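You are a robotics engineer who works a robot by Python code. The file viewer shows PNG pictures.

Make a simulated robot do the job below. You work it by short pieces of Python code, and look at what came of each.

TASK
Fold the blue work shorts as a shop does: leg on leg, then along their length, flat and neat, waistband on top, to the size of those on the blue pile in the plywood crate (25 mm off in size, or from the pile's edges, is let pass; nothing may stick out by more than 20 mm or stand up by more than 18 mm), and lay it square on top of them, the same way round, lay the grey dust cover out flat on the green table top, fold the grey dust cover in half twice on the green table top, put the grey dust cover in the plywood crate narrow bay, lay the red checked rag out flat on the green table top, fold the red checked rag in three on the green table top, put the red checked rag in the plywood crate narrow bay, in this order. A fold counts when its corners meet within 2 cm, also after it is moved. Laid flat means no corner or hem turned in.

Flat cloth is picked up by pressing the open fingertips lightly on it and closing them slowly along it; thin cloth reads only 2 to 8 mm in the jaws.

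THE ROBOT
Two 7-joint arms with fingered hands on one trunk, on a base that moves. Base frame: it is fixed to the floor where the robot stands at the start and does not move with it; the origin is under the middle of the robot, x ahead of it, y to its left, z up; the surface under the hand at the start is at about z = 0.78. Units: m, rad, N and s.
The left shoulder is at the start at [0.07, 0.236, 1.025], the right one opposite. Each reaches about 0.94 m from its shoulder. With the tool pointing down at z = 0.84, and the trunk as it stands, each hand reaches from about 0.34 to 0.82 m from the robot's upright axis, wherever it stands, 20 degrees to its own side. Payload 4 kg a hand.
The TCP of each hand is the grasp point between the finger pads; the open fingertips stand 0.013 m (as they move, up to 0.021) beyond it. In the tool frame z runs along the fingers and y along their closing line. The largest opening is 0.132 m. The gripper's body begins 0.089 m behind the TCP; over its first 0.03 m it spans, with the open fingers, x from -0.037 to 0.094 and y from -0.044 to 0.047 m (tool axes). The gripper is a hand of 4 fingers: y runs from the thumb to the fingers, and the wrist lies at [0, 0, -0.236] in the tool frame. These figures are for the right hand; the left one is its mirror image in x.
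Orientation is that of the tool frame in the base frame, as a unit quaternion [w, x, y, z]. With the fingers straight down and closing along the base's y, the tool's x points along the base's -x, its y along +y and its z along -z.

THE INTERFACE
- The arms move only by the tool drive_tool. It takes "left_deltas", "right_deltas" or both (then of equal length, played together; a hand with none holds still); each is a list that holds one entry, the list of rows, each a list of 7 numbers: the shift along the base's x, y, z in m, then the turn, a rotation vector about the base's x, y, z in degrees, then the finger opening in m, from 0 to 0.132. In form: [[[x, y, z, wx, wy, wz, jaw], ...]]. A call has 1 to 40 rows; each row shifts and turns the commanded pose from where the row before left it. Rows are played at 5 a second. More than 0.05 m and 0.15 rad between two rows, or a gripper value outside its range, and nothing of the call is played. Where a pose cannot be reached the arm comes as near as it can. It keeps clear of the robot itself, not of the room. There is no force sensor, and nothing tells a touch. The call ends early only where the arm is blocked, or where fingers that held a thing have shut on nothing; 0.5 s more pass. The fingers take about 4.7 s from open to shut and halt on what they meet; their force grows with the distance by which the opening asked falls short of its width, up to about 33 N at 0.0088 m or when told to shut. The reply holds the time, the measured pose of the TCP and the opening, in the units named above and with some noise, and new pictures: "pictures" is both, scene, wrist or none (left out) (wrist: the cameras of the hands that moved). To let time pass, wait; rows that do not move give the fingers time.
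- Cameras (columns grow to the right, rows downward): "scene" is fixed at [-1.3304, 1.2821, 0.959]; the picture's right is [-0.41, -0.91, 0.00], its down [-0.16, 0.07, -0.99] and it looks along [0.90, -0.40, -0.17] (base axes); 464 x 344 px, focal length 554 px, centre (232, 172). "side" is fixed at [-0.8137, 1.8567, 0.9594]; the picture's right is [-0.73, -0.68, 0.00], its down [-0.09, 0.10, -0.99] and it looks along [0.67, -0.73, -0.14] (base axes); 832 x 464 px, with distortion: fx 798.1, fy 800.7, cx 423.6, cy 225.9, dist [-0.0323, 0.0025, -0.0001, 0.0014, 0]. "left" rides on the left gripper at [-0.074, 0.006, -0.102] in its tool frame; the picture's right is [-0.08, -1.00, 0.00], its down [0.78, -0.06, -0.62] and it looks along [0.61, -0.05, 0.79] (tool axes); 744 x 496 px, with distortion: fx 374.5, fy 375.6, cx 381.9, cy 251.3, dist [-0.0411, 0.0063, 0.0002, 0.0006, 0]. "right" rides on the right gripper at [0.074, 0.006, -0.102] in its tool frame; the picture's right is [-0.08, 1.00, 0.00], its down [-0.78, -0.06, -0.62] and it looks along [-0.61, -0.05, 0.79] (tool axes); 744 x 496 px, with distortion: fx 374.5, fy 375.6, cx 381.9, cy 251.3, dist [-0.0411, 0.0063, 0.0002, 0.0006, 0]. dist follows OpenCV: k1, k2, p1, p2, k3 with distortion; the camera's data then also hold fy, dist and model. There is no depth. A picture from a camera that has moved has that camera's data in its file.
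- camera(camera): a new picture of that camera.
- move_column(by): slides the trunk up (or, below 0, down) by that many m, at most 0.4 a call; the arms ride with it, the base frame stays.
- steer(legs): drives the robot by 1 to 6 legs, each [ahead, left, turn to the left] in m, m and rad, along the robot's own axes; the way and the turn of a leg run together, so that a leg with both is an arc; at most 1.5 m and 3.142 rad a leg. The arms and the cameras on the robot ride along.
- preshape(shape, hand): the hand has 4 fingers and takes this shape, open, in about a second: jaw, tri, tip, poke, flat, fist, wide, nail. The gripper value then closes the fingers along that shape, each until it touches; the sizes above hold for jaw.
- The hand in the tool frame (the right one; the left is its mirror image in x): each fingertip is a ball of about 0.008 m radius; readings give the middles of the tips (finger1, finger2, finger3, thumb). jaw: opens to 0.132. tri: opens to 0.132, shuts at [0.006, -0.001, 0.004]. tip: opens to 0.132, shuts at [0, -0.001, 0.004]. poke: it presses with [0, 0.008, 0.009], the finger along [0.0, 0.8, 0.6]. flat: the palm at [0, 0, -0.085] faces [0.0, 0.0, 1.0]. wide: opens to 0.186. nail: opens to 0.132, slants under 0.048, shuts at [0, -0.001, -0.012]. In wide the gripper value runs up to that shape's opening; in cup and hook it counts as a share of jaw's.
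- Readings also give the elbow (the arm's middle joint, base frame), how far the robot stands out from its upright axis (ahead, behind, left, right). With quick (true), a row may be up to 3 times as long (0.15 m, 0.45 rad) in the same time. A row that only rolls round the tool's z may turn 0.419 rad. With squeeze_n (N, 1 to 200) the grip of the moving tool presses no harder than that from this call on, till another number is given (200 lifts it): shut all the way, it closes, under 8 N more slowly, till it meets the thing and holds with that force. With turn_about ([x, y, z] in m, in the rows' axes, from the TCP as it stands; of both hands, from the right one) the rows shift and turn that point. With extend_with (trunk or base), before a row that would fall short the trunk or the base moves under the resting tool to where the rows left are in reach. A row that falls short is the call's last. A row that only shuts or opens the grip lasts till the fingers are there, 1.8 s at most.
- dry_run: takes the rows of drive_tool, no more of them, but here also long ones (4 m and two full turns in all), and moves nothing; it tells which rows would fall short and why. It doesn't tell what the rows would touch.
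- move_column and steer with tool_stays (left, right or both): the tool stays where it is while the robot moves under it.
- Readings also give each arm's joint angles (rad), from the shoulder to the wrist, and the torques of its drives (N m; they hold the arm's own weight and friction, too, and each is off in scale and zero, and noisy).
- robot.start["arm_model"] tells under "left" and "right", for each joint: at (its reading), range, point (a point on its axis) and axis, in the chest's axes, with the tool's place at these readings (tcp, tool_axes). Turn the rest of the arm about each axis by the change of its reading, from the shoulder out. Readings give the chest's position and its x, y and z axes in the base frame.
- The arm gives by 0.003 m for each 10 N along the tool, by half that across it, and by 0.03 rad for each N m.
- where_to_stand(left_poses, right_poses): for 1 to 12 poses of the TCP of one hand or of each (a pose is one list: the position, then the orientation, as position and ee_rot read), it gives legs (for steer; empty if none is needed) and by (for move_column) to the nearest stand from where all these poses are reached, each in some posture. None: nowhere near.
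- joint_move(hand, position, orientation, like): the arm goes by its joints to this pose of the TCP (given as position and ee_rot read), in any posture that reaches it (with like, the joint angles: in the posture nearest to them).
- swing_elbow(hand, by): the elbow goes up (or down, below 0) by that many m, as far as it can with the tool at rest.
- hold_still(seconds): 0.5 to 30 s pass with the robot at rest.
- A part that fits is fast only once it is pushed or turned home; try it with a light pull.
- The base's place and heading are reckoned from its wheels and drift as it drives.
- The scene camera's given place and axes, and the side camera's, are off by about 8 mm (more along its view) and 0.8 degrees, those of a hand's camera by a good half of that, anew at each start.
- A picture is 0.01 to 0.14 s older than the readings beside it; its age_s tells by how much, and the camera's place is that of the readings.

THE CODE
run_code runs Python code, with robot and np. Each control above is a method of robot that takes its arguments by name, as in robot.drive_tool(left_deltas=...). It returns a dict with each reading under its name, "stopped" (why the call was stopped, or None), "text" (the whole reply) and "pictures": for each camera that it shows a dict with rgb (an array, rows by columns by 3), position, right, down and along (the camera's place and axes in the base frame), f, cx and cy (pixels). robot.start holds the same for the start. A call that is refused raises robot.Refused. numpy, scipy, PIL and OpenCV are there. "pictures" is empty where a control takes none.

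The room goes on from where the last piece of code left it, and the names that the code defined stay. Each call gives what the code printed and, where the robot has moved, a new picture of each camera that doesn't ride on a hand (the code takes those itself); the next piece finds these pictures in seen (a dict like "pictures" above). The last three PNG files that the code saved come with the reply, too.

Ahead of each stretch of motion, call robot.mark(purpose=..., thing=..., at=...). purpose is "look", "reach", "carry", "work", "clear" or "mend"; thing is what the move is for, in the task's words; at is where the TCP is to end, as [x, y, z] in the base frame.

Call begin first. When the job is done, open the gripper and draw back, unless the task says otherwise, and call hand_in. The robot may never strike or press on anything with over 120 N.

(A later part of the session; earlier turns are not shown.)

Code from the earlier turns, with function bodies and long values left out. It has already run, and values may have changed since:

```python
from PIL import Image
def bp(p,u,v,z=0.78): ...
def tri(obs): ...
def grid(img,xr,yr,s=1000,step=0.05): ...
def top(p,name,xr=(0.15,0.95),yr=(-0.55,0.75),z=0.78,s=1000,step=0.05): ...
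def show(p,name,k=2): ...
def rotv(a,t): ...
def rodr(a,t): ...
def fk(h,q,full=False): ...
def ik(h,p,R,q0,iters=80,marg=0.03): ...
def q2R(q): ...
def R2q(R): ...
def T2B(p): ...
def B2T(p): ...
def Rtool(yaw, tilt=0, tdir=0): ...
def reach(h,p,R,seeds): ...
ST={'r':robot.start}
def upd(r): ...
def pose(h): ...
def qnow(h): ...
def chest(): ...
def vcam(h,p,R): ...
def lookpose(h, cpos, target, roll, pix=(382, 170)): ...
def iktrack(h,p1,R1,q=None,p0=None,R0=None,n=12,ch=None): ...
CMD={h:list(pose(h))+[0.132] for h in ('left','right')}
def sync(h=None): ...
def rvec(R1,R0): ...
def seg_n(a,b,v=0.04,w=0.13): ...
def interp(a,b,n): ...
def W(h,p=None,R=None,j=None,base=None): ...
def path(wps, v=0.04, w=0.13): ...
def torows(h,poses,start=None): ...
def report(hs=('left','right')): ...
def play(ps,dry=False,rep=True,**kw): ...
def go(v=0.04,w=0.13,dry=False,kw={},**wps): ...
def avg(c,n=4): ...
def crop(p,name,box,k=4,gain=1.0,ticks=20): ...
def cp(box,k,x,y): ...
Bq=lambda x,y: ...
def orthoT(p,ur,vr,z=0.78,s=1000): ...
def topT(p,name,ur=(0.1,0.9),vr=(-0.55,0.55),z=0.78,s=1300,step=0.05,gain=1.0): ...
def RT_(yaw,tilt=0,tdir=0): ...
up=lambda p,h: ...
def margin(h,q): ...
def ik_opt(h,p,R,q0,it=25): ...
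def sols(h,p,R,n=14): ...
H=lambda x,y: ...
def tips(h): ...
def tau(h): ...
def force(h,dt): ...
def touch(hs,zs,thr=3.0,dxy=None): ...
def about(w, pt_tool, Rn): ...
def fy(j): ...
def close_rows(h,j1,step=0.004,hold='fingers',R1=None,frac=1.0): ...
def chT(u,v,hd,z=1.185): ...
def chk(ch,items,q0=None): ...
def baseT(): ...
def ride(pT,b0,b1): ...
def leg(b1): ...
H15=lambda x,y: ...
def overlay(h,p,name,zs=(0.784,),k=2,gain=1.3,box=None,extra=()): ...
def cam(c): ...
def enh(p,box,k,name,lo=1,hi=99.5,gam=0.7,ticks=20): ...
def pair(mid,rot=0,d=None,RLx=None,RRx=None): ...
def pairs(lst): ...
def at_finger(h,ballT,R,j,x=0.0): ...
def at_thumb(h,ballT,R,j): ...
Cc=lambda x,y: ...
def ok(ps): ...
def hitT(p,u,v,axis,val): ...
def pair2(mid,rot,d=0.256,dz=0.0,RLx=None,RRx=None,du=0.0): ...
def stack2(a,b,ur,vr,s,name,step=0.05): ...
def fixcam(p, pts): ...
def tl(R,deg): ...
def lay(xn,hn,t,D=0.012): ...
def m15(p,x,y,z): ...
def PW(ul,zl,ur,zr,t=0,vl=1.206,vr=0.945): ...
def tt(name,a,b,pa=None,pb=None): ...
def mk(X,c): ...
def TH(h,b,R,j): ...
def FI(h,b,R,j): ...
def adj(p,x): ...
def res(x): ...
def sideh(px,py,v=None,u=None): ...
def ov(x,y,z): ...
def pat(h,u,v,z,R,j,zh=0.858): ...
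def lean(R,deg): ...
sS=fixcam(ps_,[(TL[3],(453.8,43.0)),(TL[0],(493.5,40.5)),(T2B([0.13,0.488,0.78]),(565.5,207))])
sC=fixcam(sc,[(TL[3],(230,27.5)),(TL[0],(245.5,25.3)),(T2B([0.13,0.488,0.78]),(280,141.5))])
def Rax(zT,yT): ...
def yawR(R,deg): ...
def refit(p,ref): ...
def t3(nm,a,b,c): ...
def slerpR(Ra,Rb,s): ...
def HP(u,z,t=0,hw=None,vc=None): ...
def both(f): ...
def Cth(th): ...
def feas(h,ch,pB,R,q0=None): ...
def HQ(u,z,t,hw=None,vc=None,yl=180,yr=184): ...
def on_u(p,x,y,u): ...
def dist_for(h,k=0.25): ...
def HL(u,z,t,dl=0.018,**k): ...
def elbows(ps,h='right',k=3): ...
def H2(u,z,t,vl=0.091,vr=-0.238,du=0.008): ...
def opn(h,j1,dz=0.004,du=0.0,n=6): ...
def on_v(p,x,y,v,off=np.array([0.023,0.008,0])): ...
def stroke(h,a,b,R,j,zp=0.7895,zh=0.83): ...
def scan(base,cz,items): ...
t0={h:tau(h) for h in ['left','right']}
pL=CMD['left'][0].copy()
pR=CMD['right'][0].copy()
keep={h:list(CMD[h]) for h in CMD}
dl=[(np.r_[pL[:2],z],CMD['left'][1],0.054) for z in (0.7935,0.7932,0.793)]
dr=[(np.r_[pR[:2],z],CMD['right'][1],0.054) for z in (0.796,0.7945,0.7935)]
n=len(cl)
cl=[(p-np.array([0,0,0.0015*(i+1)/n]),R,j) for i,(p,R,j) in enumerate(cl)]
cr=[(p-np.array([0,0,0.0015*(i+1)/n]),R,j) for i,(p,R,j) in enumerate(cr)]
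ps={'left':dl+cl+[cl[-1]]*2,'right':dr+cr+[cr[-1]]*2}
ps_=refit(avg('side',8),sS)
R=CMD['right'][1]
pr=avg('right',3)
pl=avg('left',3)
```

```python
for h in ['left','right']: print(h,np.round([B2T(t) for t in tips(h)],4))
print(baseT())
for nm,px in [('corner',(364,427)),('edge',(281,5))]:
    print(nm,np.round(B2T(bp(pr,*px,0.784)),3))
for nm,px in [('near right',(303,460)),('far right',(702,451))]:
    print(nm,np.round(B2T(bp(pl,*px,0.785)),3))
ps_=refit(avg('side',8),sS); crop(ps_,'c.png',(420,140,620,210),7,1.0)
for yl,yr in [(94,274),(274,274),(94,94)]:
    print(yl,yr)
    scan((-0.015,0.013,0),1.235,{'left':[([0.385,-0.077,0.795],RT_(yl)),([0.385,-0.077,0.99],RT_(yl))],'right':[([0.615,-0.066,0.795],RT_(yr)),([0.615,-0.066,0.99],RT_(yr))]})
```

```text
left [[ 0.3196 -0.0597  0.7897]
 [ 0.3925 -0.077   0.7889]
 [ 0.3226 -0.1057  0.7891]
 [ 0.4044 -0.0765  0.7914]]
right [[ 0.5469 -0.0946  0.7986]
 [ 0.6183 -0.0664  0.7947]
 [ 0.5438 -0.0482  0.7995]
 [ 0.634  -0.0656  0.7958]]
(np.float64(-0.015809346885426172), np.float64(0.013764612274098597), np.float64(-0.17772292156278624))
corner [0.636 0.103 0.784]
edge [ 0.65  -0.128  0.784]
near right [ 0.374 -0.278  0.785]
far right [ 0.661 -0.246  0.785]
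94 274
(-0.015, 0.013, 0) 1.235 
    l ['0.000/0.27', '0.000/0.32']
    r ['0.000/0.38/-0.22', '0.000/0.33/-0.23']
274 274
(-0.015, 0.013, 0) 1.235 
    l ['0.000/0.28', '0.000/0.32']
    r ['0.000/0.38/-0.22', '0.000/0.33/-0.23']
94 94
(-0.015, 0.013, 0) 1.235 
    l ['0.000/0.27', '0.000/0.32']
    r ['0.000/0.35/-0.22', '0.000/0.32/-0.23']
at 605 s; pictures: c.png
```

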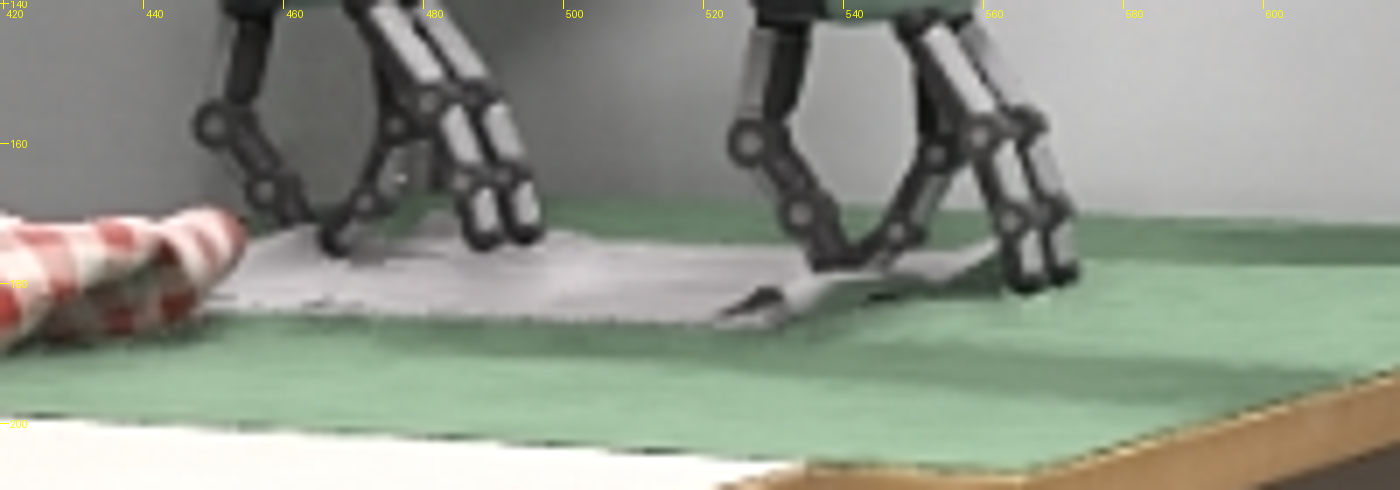

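```python
robot.mark(purpose='mend',thing='grey dust cover',at=list(map(float,T2B([0.605,-0.066,0.90]))))
RJ=RT_(272)
pL,RL,_=CMD['left']; pR,RR,_=CMD['right']
ps=path({'left':[(pL+[0,0,0.003],RL,0.0),(pL+[0,0,0.02],RL,0.012),(pL+[0,0,0.05],RL,0.03),(T2B([0.39,-0.077,0.91]),RJ,0.10)],
         'right':[(pR+[0,0,0.0],RR,0.016),(pR+[0,0,0.015],RR,0.034),(pR+[0,0,0.05],RR,0.05),(T2B([0.605,-0.066,0.91]),RJ,0.11)]},v=[0.001,0.005,0.015,0.03],w=0.13)
print(len(ps['left']),elbows(ps))
if ok(ps):
    play(ps)
    for h in ['left','right']:
        upd(robot.preshape(shape='jaw',hand=h)); CMD[h][2]=0.132
pl=avg('left',3); pr=avg('right',3)
enh(pl,(0,0,744,496),2,'a.png',gam=0.8,ticks=40); enh(pr,(0,0,744,496),2,'b.png',gam=0.8,ticks=40)
```

```text
22 [-0.198 -0.201 -0.207 -0.214 -0.223 -0.231 -0.238 -0.24 ]
every row is in reach
left fingertips at the last pose, as now bent (base frame): [[0.393, -0.08, 0.905], [0.399, -0.005, 0.903], [0.438, -0.07, 0.905], [0.396, 0.007, 0.905]]
right fingertips at the last pose, as now bent (base frame): [[0.645, -0.017, 0.906], [0.606, 0.049, 0.904], [0.6, -0.027, 0.906], [0.602, 0.065, 0.906]]
left pos [0.3976 0.0001 0.9091] T [ 0.3899 -0.0778  0.9091] err [ 0.1 -0.8 -0.9] roterr [-0.   0.1  0.1] jaw 0.0985 q [ 1.83 -0.08 -1.88  1.74 -1.21  0.2   1.86] elbowT [0.39 0.19 1.32]
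right pos [0.6042 0.0536 0.9102] T [ 0.603  -0.0658  0.9102] err [-2.  -0.2  0.2] roterr [-0.1  0.5 -0.1] jaw 0.1094 q [ 1.89  0.11 -2.25  1.27 -1.04  0.49 -2.  ] elbowT [ 0.39 -0.24  1.33]
t 610.8 base [-0.0217, 0.0115, 0.195] chest [-0.0175, 0.0104, 1.2375]
at 613 s; pictures: scene, side, a.png, b.png
```

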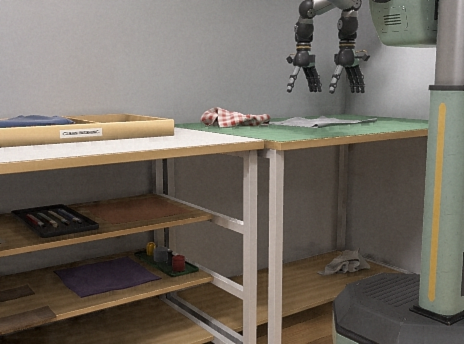

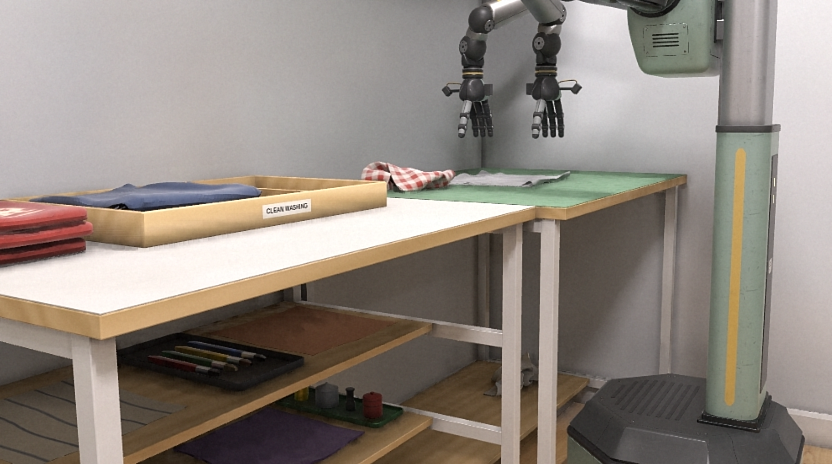

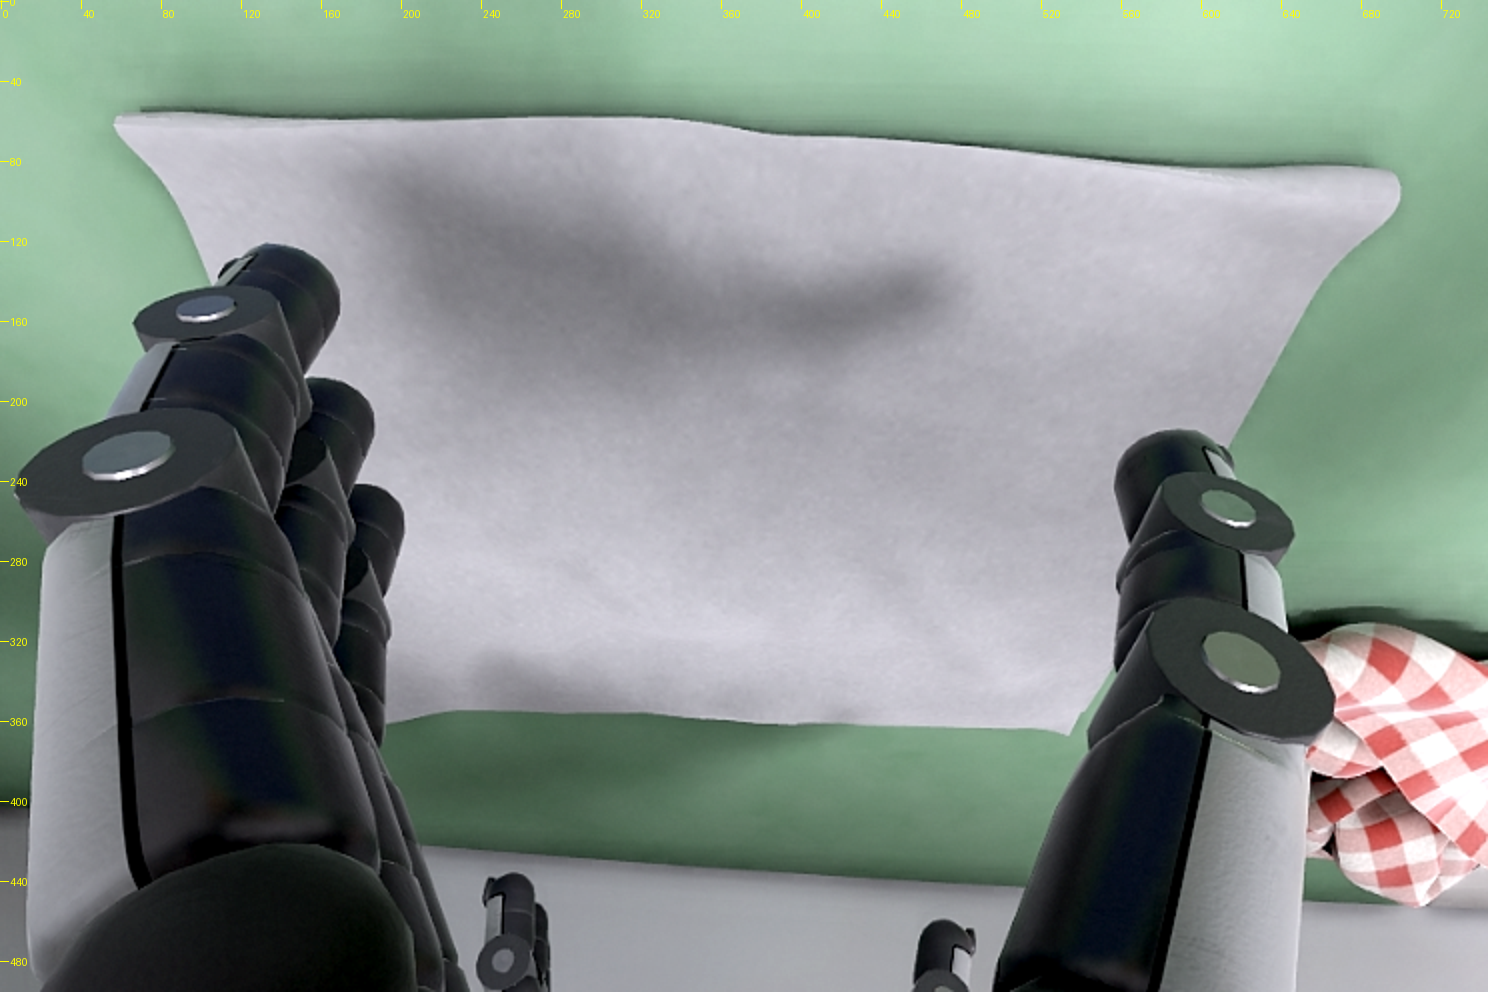

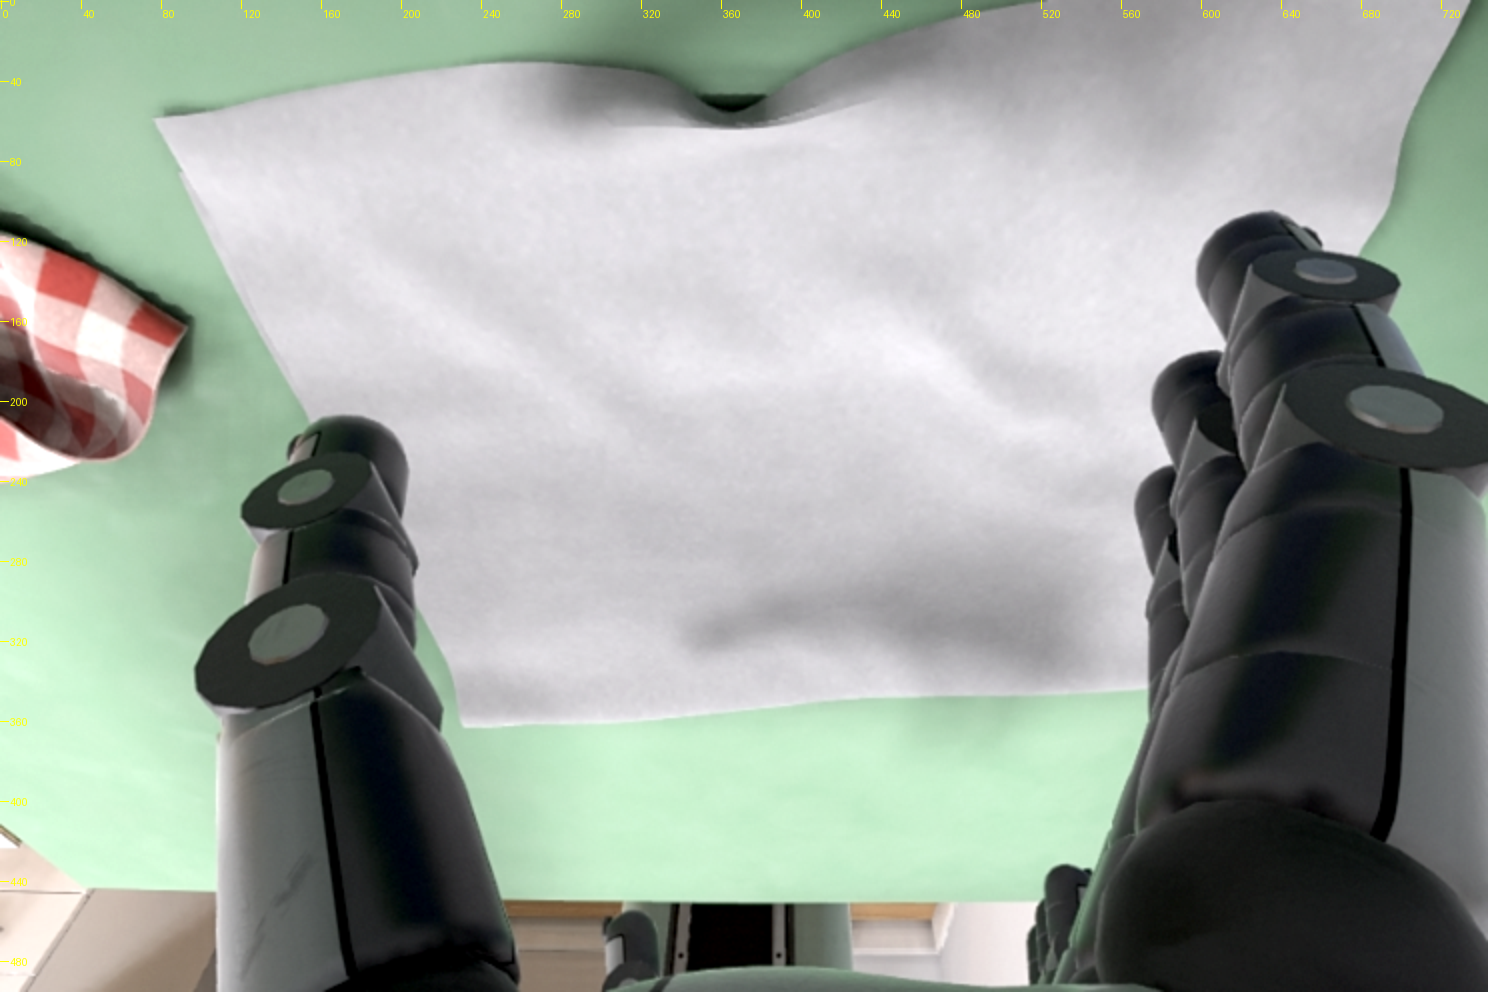

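```python
def BT(p,x,y,z=0.784): return np.round(B2T(bp(p,x,y,z)),3)
print('top FL',BT(pr,77,58,0.787),'bot FL',BT(pr,90,86,0.782))
tt('top FL',(534,366),(77,58)); tt('NL',(697,95),(231,362))
print('NR',BT(pl,57,60,0.795),'NL',BT(pl,698,92,0.795))
print('near edge', [tuple(BT(pl,*q,0.786)) for q in [(160,59),(320,58),(385,66),(520,76),(620,83)]])
print('far edge', [tuple(BT(pr,*q,0.786)) for q in [(160,41),(250,31),(320,35),(366,55),(420,25),(500,3)]])
print('right edge L', [tuple(BT(pl,*q,0.786)) for q in [(90,105),(105,140)]],'R',[tuple(BT(pr,*q,0.786)) for q in [(733,0),(704,60),(695,102),(680,125)]])
print('left edge L', [tuple(BT(pl,*q,0.786)) for q in [(660,143),(640,177),(615,220)]],'R',[tuple(BT(pr,*q,0.786)) for q in [(120,147),(153,208)]])
enh(pr,(50,20,170,140),8,'a.png',gam=1.0,ticks=10); enh(pr,(280,0,460,100),7,'b.png',gam=1.0,ticks=10)
ps_=refit(avg('side',8),sS); crop(ps_,'c.png',(420,150,620,210),7,1.0)
```

```text
top FL [0.64  0.106 0.787] bot FL [0.624 0.11  0.782]
top FL [0.638 0.118 0.771] [array([-0.1, -0.1]), array([-0.2,  0. ])]
NL [0.353 0.104 0.787] [array([-3.7, -0.8]), array([-1.6,  1.1])]
NR [ 0.374 -0.253  0.795] NL [0.351 0.099 0.795]
near edge [(np.float64(0.371), np.float64(-0.201), np.float64(0.786)), (np.float64(0.361), np.float64(-0.113), np.float64(0.786)), (np.float64(0.361), np.float64(-0.077), np.float64(0.786)), (np.float64(0.358), np.float64(-0.001), np.float64(0.786)), (np.float64(0.354), np.float64(0.058), np.float64(0.786))]
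far edge [(np.float64(0.645), np.float64(0.055), np.float64(0.786)), (np.float64(0.647), np.float64(0.004), np.float64(0.786)), (np.float64(0.643), np.float64(-0.034), np.float64(0.786)), (np.float64(0.632), np.float64(-0.058), np.float64(0.786)), (np.float64(0.645), np.float64(-0.088), np.float64(0.786)), (np.float64(0.653), np.float64(-0.129), np.float64(0.786))]
right edge L [(np.float64(0.401), np.float64(-0.25), np.float64(0.786)), (np.float64(0.422), np.float64(-0.248), np.float64(0.786))] R [(np.float64(0.652), np.float64(-0.252), np.float64(0.786)), (np.float64(0.623), np.float64(-0.25), np.float64(0.786)), (np.float64(0.599), np.float64(-0.256), np.float64(0.786)), (np.float64(0.585), np.float64(-0.252), np.float64(0.786))]
left edge L [(np.float64(0.384), np.float64(0.101), np.float64(0.786)), (np.float64(0.408), np.float64(0.101), np.float64(0.786)), (np.float64(0.443), np.float64(0.101), np.float64(0.786))] R [(np.float64(0.587), np.float64(0.106), np.float64(0.786)), (np.float64(0.54), np.float64(0.104), np.float64(0.786))]
at 613 s; pictures: a.png, b.png, c.png
```

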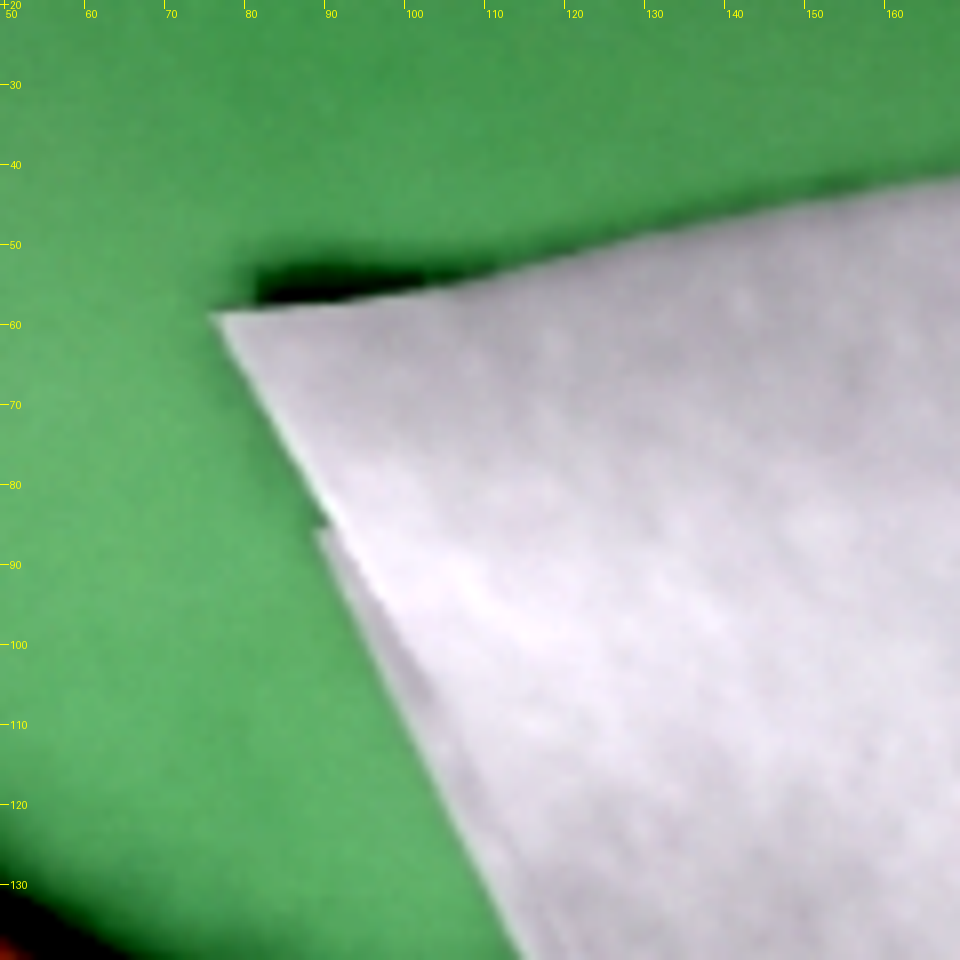

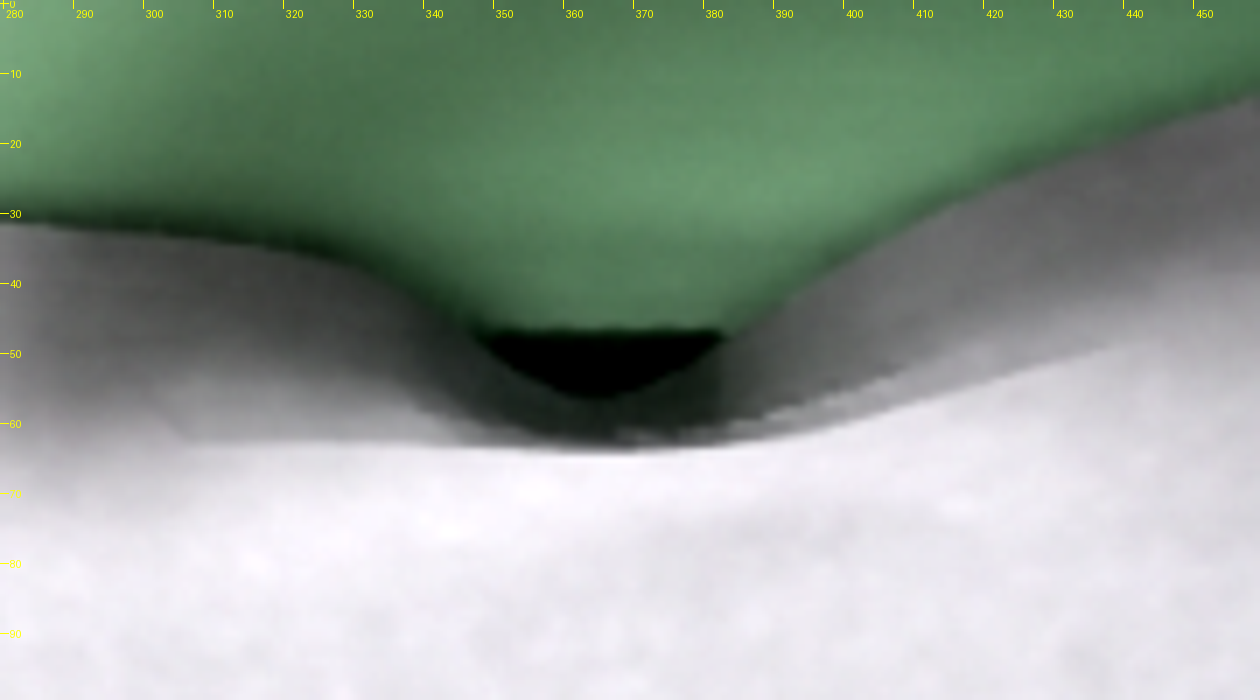

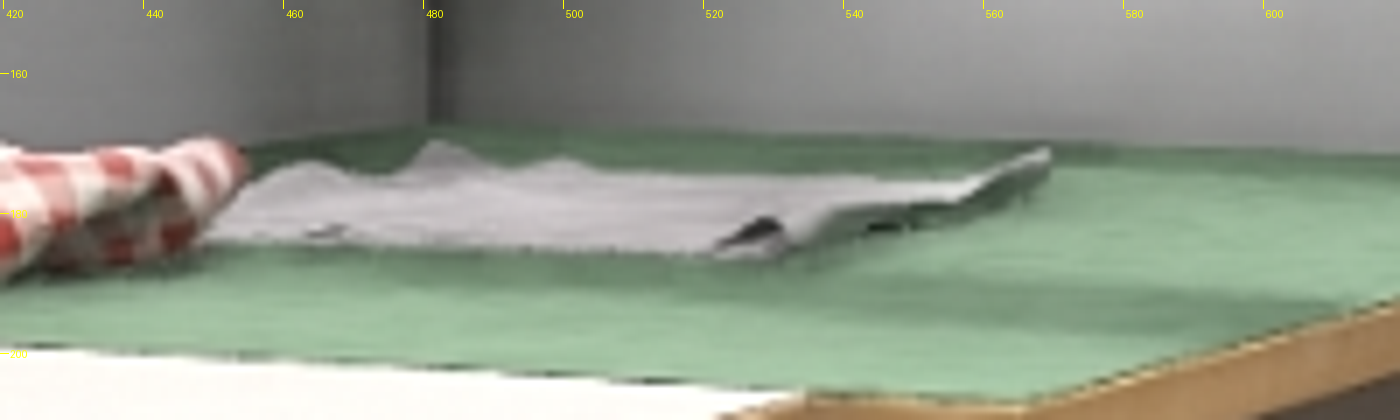

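```python
pr=avg('right',8)
enh(pr,(640,0,744,140),8,'a.png',gam=1.0,ticks=10)
pc_=refit(avg('scene',10),sC); crop(pc_,'b.png',(260,105,380,140),11,1.2,ticks=10)
```

```text
at 613 s; pictures: a.png, b.png
```

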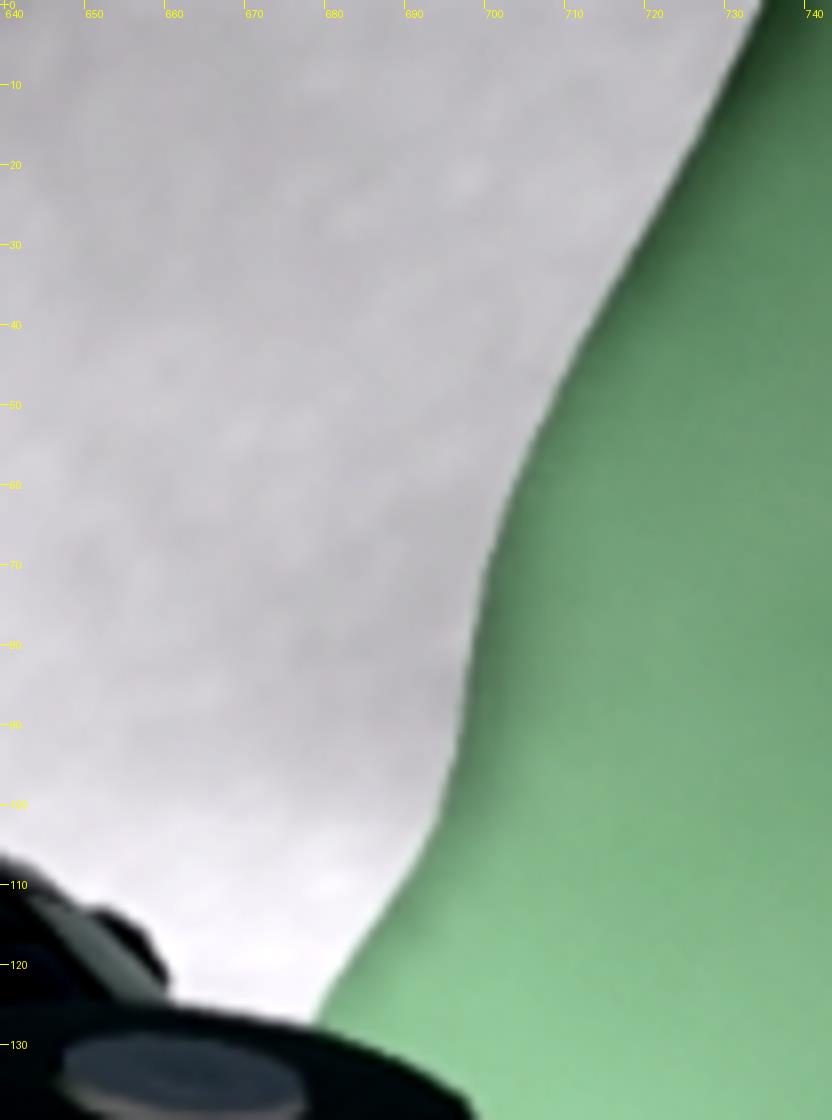

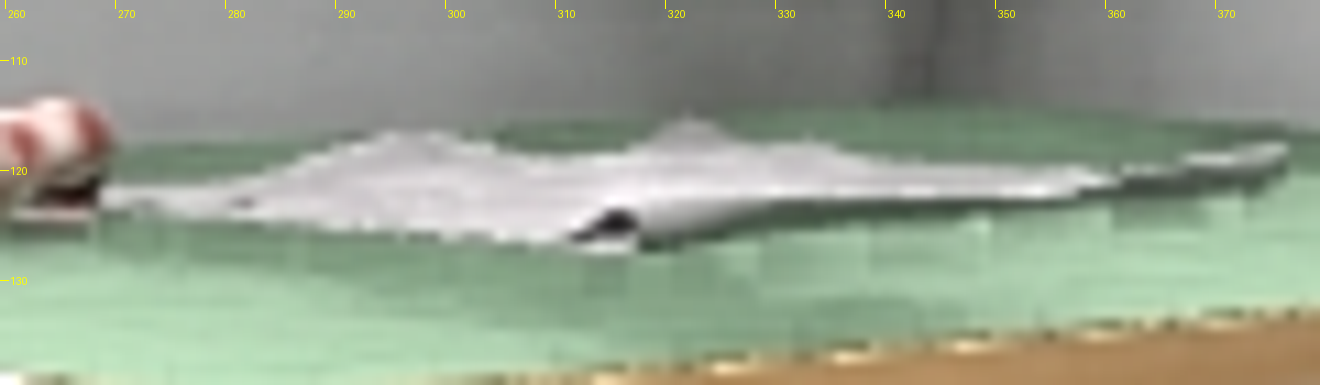

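```python
RJ=RT_(271,1.3,271)
print(np.round(B2T(RJ[:,1]),3),np.round(B2T(RJ[:,2]),3))
RJ=RT_(271,1.3,91)
print(np.round(B2T(RJ[:,1]),3),np.round(B2T(RJ[:,2]),3))
for h in ['left','right']: print(ST['r'][h+'_fingertips'])
```

```text
[ 0.017 -1.     0.023] [ 0.    -0.023 -1.   ]
[ 0.017 -1.    -0.023] [-0.     0.023 -1.   ]
[[-0.0229, 0.0744, 0.0047], [0.0001, 0.0741, 0.0042], [0.0231, 0.0739, 0.0045], [-0.0006, -0.0762, 0.0034]]
[[0.0235, 0.0752, 0.0056], [0.0002, 0.0736, 0.0057], [-0.0245, 0.0742, 0.0053], [0.0, -0.0761, 0.0036]]
at 613 s; pictures: none, as the robot has not moved
```

```python
RJ=RT_(271,0.5,91)
robot.mark(purpose='reach',thing='grey dust cover',at=list(map(float,T2B([0.598,-0.072,0.797]))))
j=0.112
ps=path({'left':[(T2B([0.402,-0.075,0.82]),RJ,j),(T2B([0.404,-0.075,0.801]),RJ,j),(T2B([0.404,-0.075,0.7978]),RJ,j),(T2B([0.392,-0.075,0.7978]),RJ,j+0.003)],
         'right':[(T2B([0.608,-0.072,0.82]),RJ,j),(T2B([0.610,-0.072,0.801]),RJ,j),(T2B([0.610,-0.072,0.7975]),RJ,j),(T2B([0.598,-0.072,0.7975]),RJ,j+0.003)]},v=[0.025,0.008,0.002,0.003])
t0={h:tau(h) for h in ['left','right']}
if ok(ps): play(ps)
for h in ['left','right']: print(h,np.round([B2T(t) for t in tips(h)],4))
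pl=avg('left',3); pr=avg('right',3)
enh(pl,(0,0,744,496),2,'a.png',gam=0.8,ticks=40); enh(pr,(0,0,744,496),2,'b.png',gam=0.8,ticks=40)
ps_=refit(avg('side',8),sS); crop(ps_,'c.png',(420,150,620,210),7,1.0)
```

```text
every row is in reach
left fingertips at the last pose, as now bent (base frame): [[0.393, -0.075, 0.792], [0.415, -0.07, 0.792], [0.438, -0.065, 0.792], [0.384, 0.077, 0.795]]
right fingertips at the last pose, as now bent (base frame): [[0.637, -0.022, 0.792], [0.615, -0.025, 0.792], [0.593, -0.031, 0.792], [0.583, 0.121, 0.795]]
left pos [0.3994 0.0022 0.7972] T [ 0.3921 -0.0761  0.7972] err [ 0.3 -1.1 -0.6] roterr [-0.  -0.1  0.2] jaw 0.1136 q [ 1.63 -0.14 -2.05  1.61 -1.09  0.04  1.77] elbowT [0.39 0.17 1.25]
right pos [0.599  0.0466 0.7977] T [ 0.5965 -0.0717  0.7977] err [-1.5  0.   0.2] roterr [-0.1  0.4 -0. ] jaw 0.1152 q [ 1.63  0.13 -2.19  1.15 -1.02  0.3  -2.08] elbowT [ 0.4  -0.24  1.24]
t 616.1 base [-0.0217, 0.0115, 0.195] chest [-0.0171, 0.0104, 1.2381]
left [[ 0.3701 -0.1412  0.7916]
 [ 0.3945 -0.1409  0.7912]
 [ 0.4164 -0.1415  0.7923]
 [ 0.3908 -0.0092  0.7936]]
right [[ 0.6204 -0.1369  0.7923]
 [ 0.5975 -0.1373  0.7929]
 [ 0.5749 -0.1376  0.7916]
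 [ 0.5952 -0.0033  0.7949]]
at 616 s; pictures: scene, side, a.png, b.png, c.png
```

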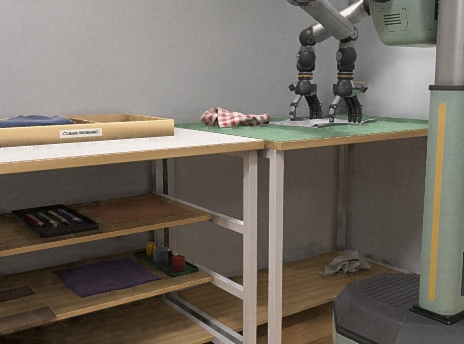

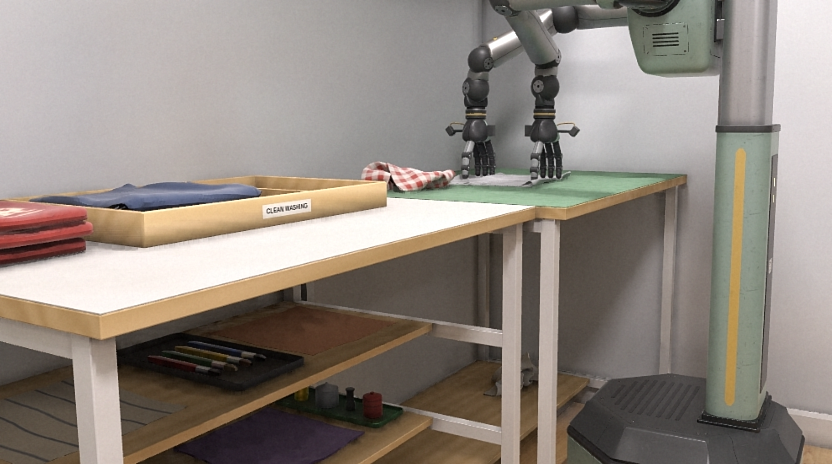

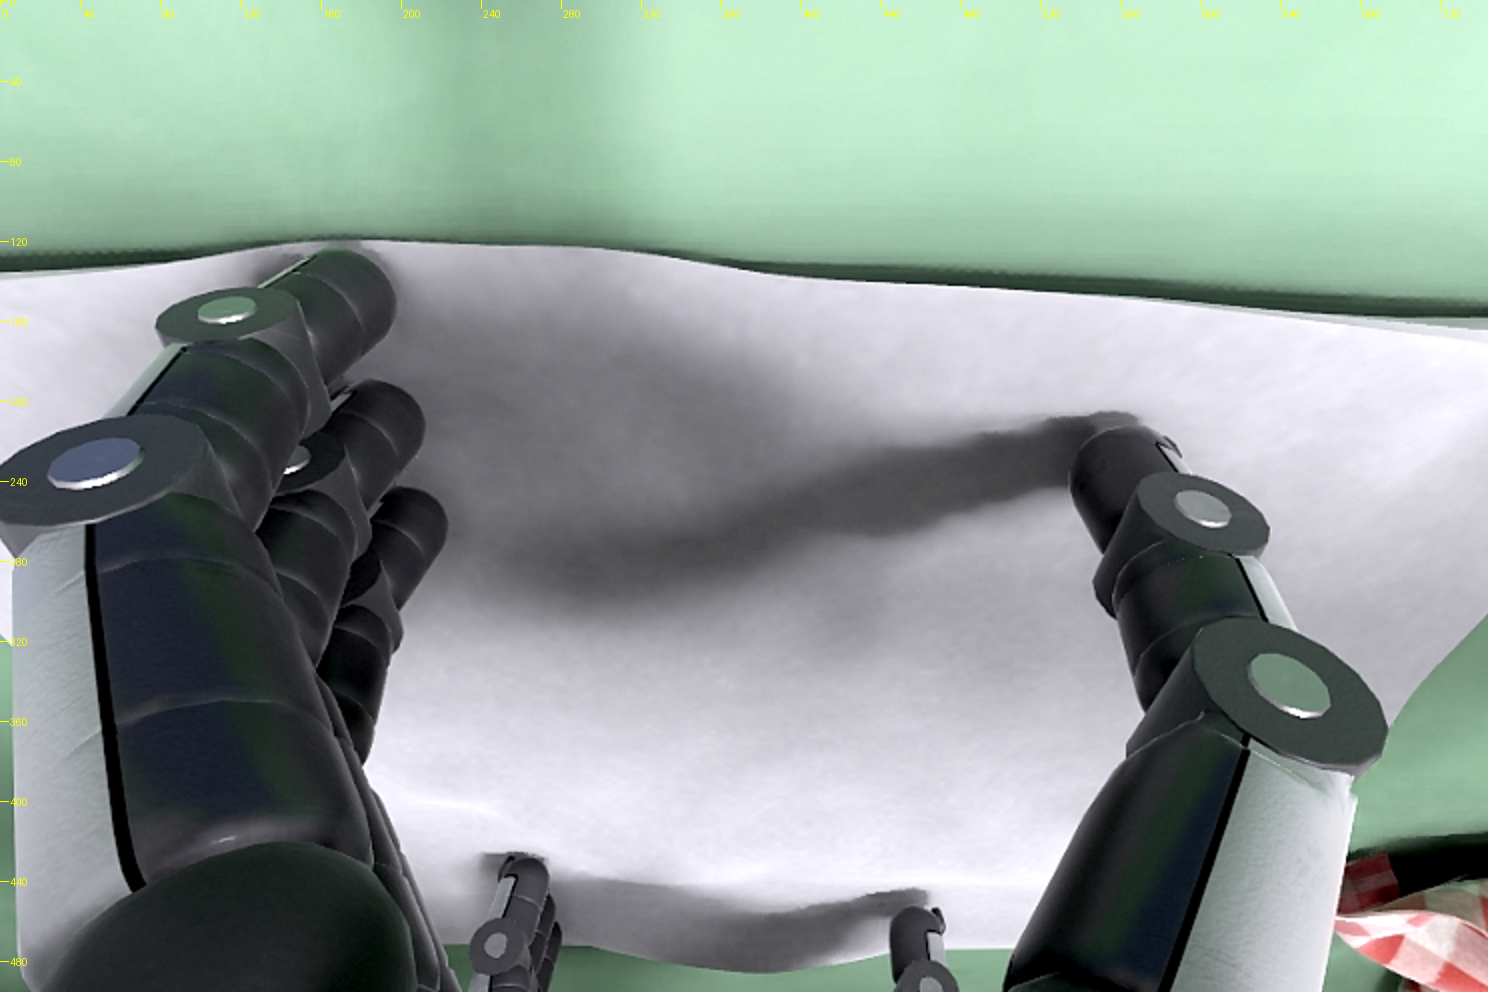

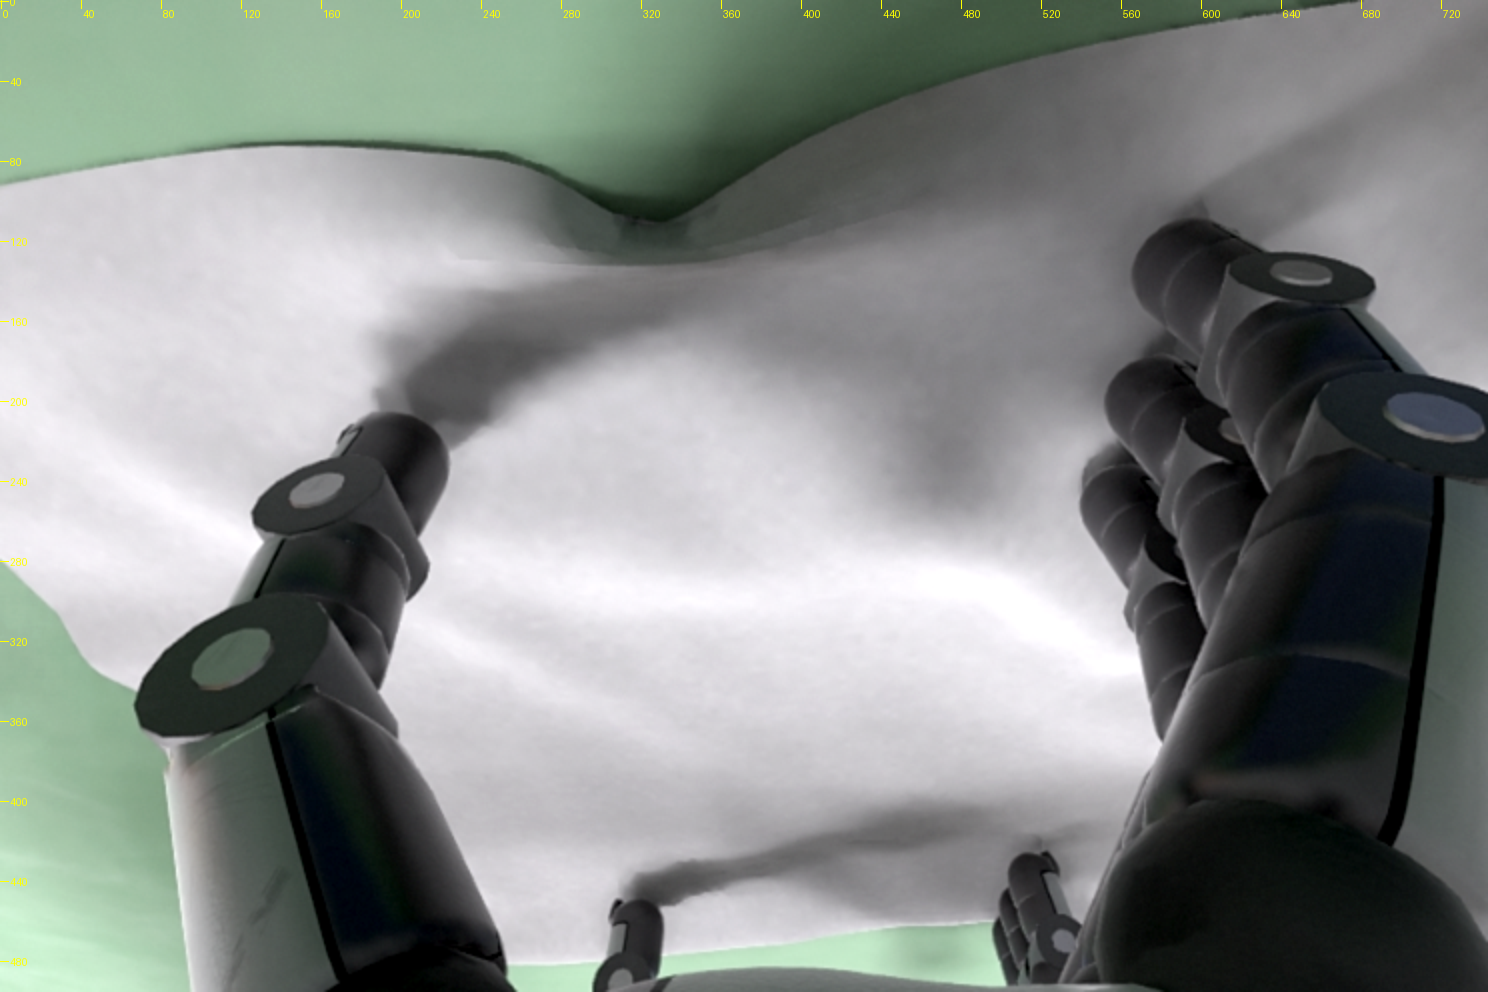

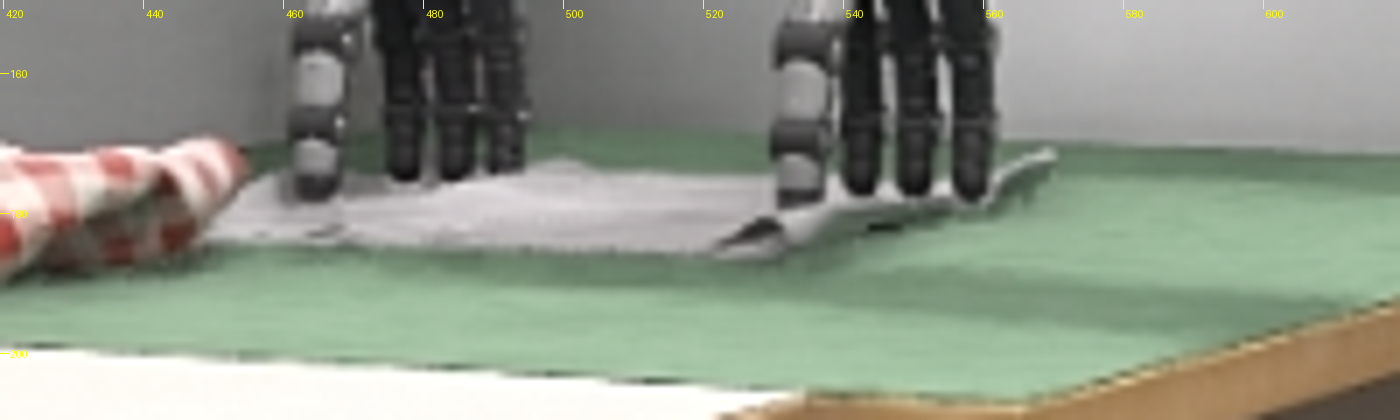

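```python
print('far edge', [BT(pr,*q,0.786).tolist() for q in [(2,92),(140,73),(250,79),(330,110),(400,70),(500,32),(600,11),(680,1)]])
print('near edge', [BT(pl,*q,0.786).tolist() for q in [(2,138),(170,120),(310,125),(385,138),(560,150),(740,165)]])
print({h:np.round(force(h,tau(h)-t0[h]),1) for h in t0})
```

```text
far edge [[0.644, 0.043, 0.786], [0.646, -0.003, 0.786], [0.642, -0.035, 0.786], [0.631, -0.058, 0.786], [0.641, -0.08, 0.786], [0.65, -0.107, 0.786], [0.653, -0.133, 0.786], [0.655, -0.154, 0.786]]
near edge [[0.372, -0.196, 0.786], [0.362, -0.141, 0.786], [0.36, -0.098, 0.786], [0.362, -0.075, 0.786], [0.36, -0.019, 0.786], [0.359, 0.045, 0.786]]
{'left': array([ 1.7, -0.3, -2.1]), 'right': array([ 2. , -1.1, -1.4])}
at 616 s; pictures: none, as the robot has not moved
```

```python
RJ=RT_(271,0.0,91)
robot.mark(purpose='mend',thing='grey dust cover',at=list(map(float,T2B([0.586,-0.072,0.795]))))
j=0.115
ps=path({'left':[(T2B([0.392,-0.075,0.7964]),RJ,j),(T2B([0.381,-0.075,0.7964]),RJ,j+0.003)],
         'right':[(T2B([0.598,-0.072,0.7951]),RJ,j),(T2B([0.586,-0.072,0.7951]),RJ,j+0.003)]},v=[0.0015,0.0025])
play(ps)
for h in ['left','right']: print(h,np.round([B2T(t) for t in tips(h)],4))
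print({h:np.round(force(h,tau(h)-t0[h]),1) for h in t0})
pl=avg('left',3); pr=avg('right',3)
enh(pl,(0,0,744,496),2,'a.png',gam=0.8,ticks=40); enh(pr,(0,0,744,496),2,'b.png',gam=0.8,ticks=40)
ps_=refit(avg('side',8),sS); crop(ps_,'c.png',(420,150,620,210),7,1.0)
```

```text
left pos [0.3888 0.0004 0.7966] T [ 0.3813 -0.0758  0.7966] err [ 0.5 -0.7  0.2] roterr [ 0.1  0.4 -0.3] jaw 0.1166 q [ 1.63 -0.13 -2.05  1.64 -1.09  0.02  1.78] elbowT [0.39 0.17 1.24]
right pos [0.5865 0.0446 0.7956] T [ 0.5839 -0.0712  0.7956] err [-2.2  0.4  0.5] roterr [ 0.2  0.1 -0. ] jaw 0.1177 q [ 1.64  0.15 -2.18  1.22 -1.02  0.26 -2.04] elbowT [ 0.4  -0.25  1.24]
t 617.9 base [-0.0217, 0.0115, 0.195] chest [-0.0172, 0.0104, 1.2381]
left [[ 0.3598 -0.1427  0.7914]
 [ 0.382  -0.143   0.7909]
 [ 0.4048 -0.1425  0.7916]
 [ 0.3813 -0.0063  0.7939]]
right [[ 0.6079 -0.1377  0.7898]
 [ 0.5841 -0.138   0.7907]
 [ 0.5621 -0.1385  0.7907]
 [ 0.5834 -0.0019  0.7922]]
{'left': array([ 2.5, -0.8, -2.9]), 'right': array([ 2.6, -0.4, -2.5])}
at 618 s; pictures: scene, side, a.png, b.png, c.png
```

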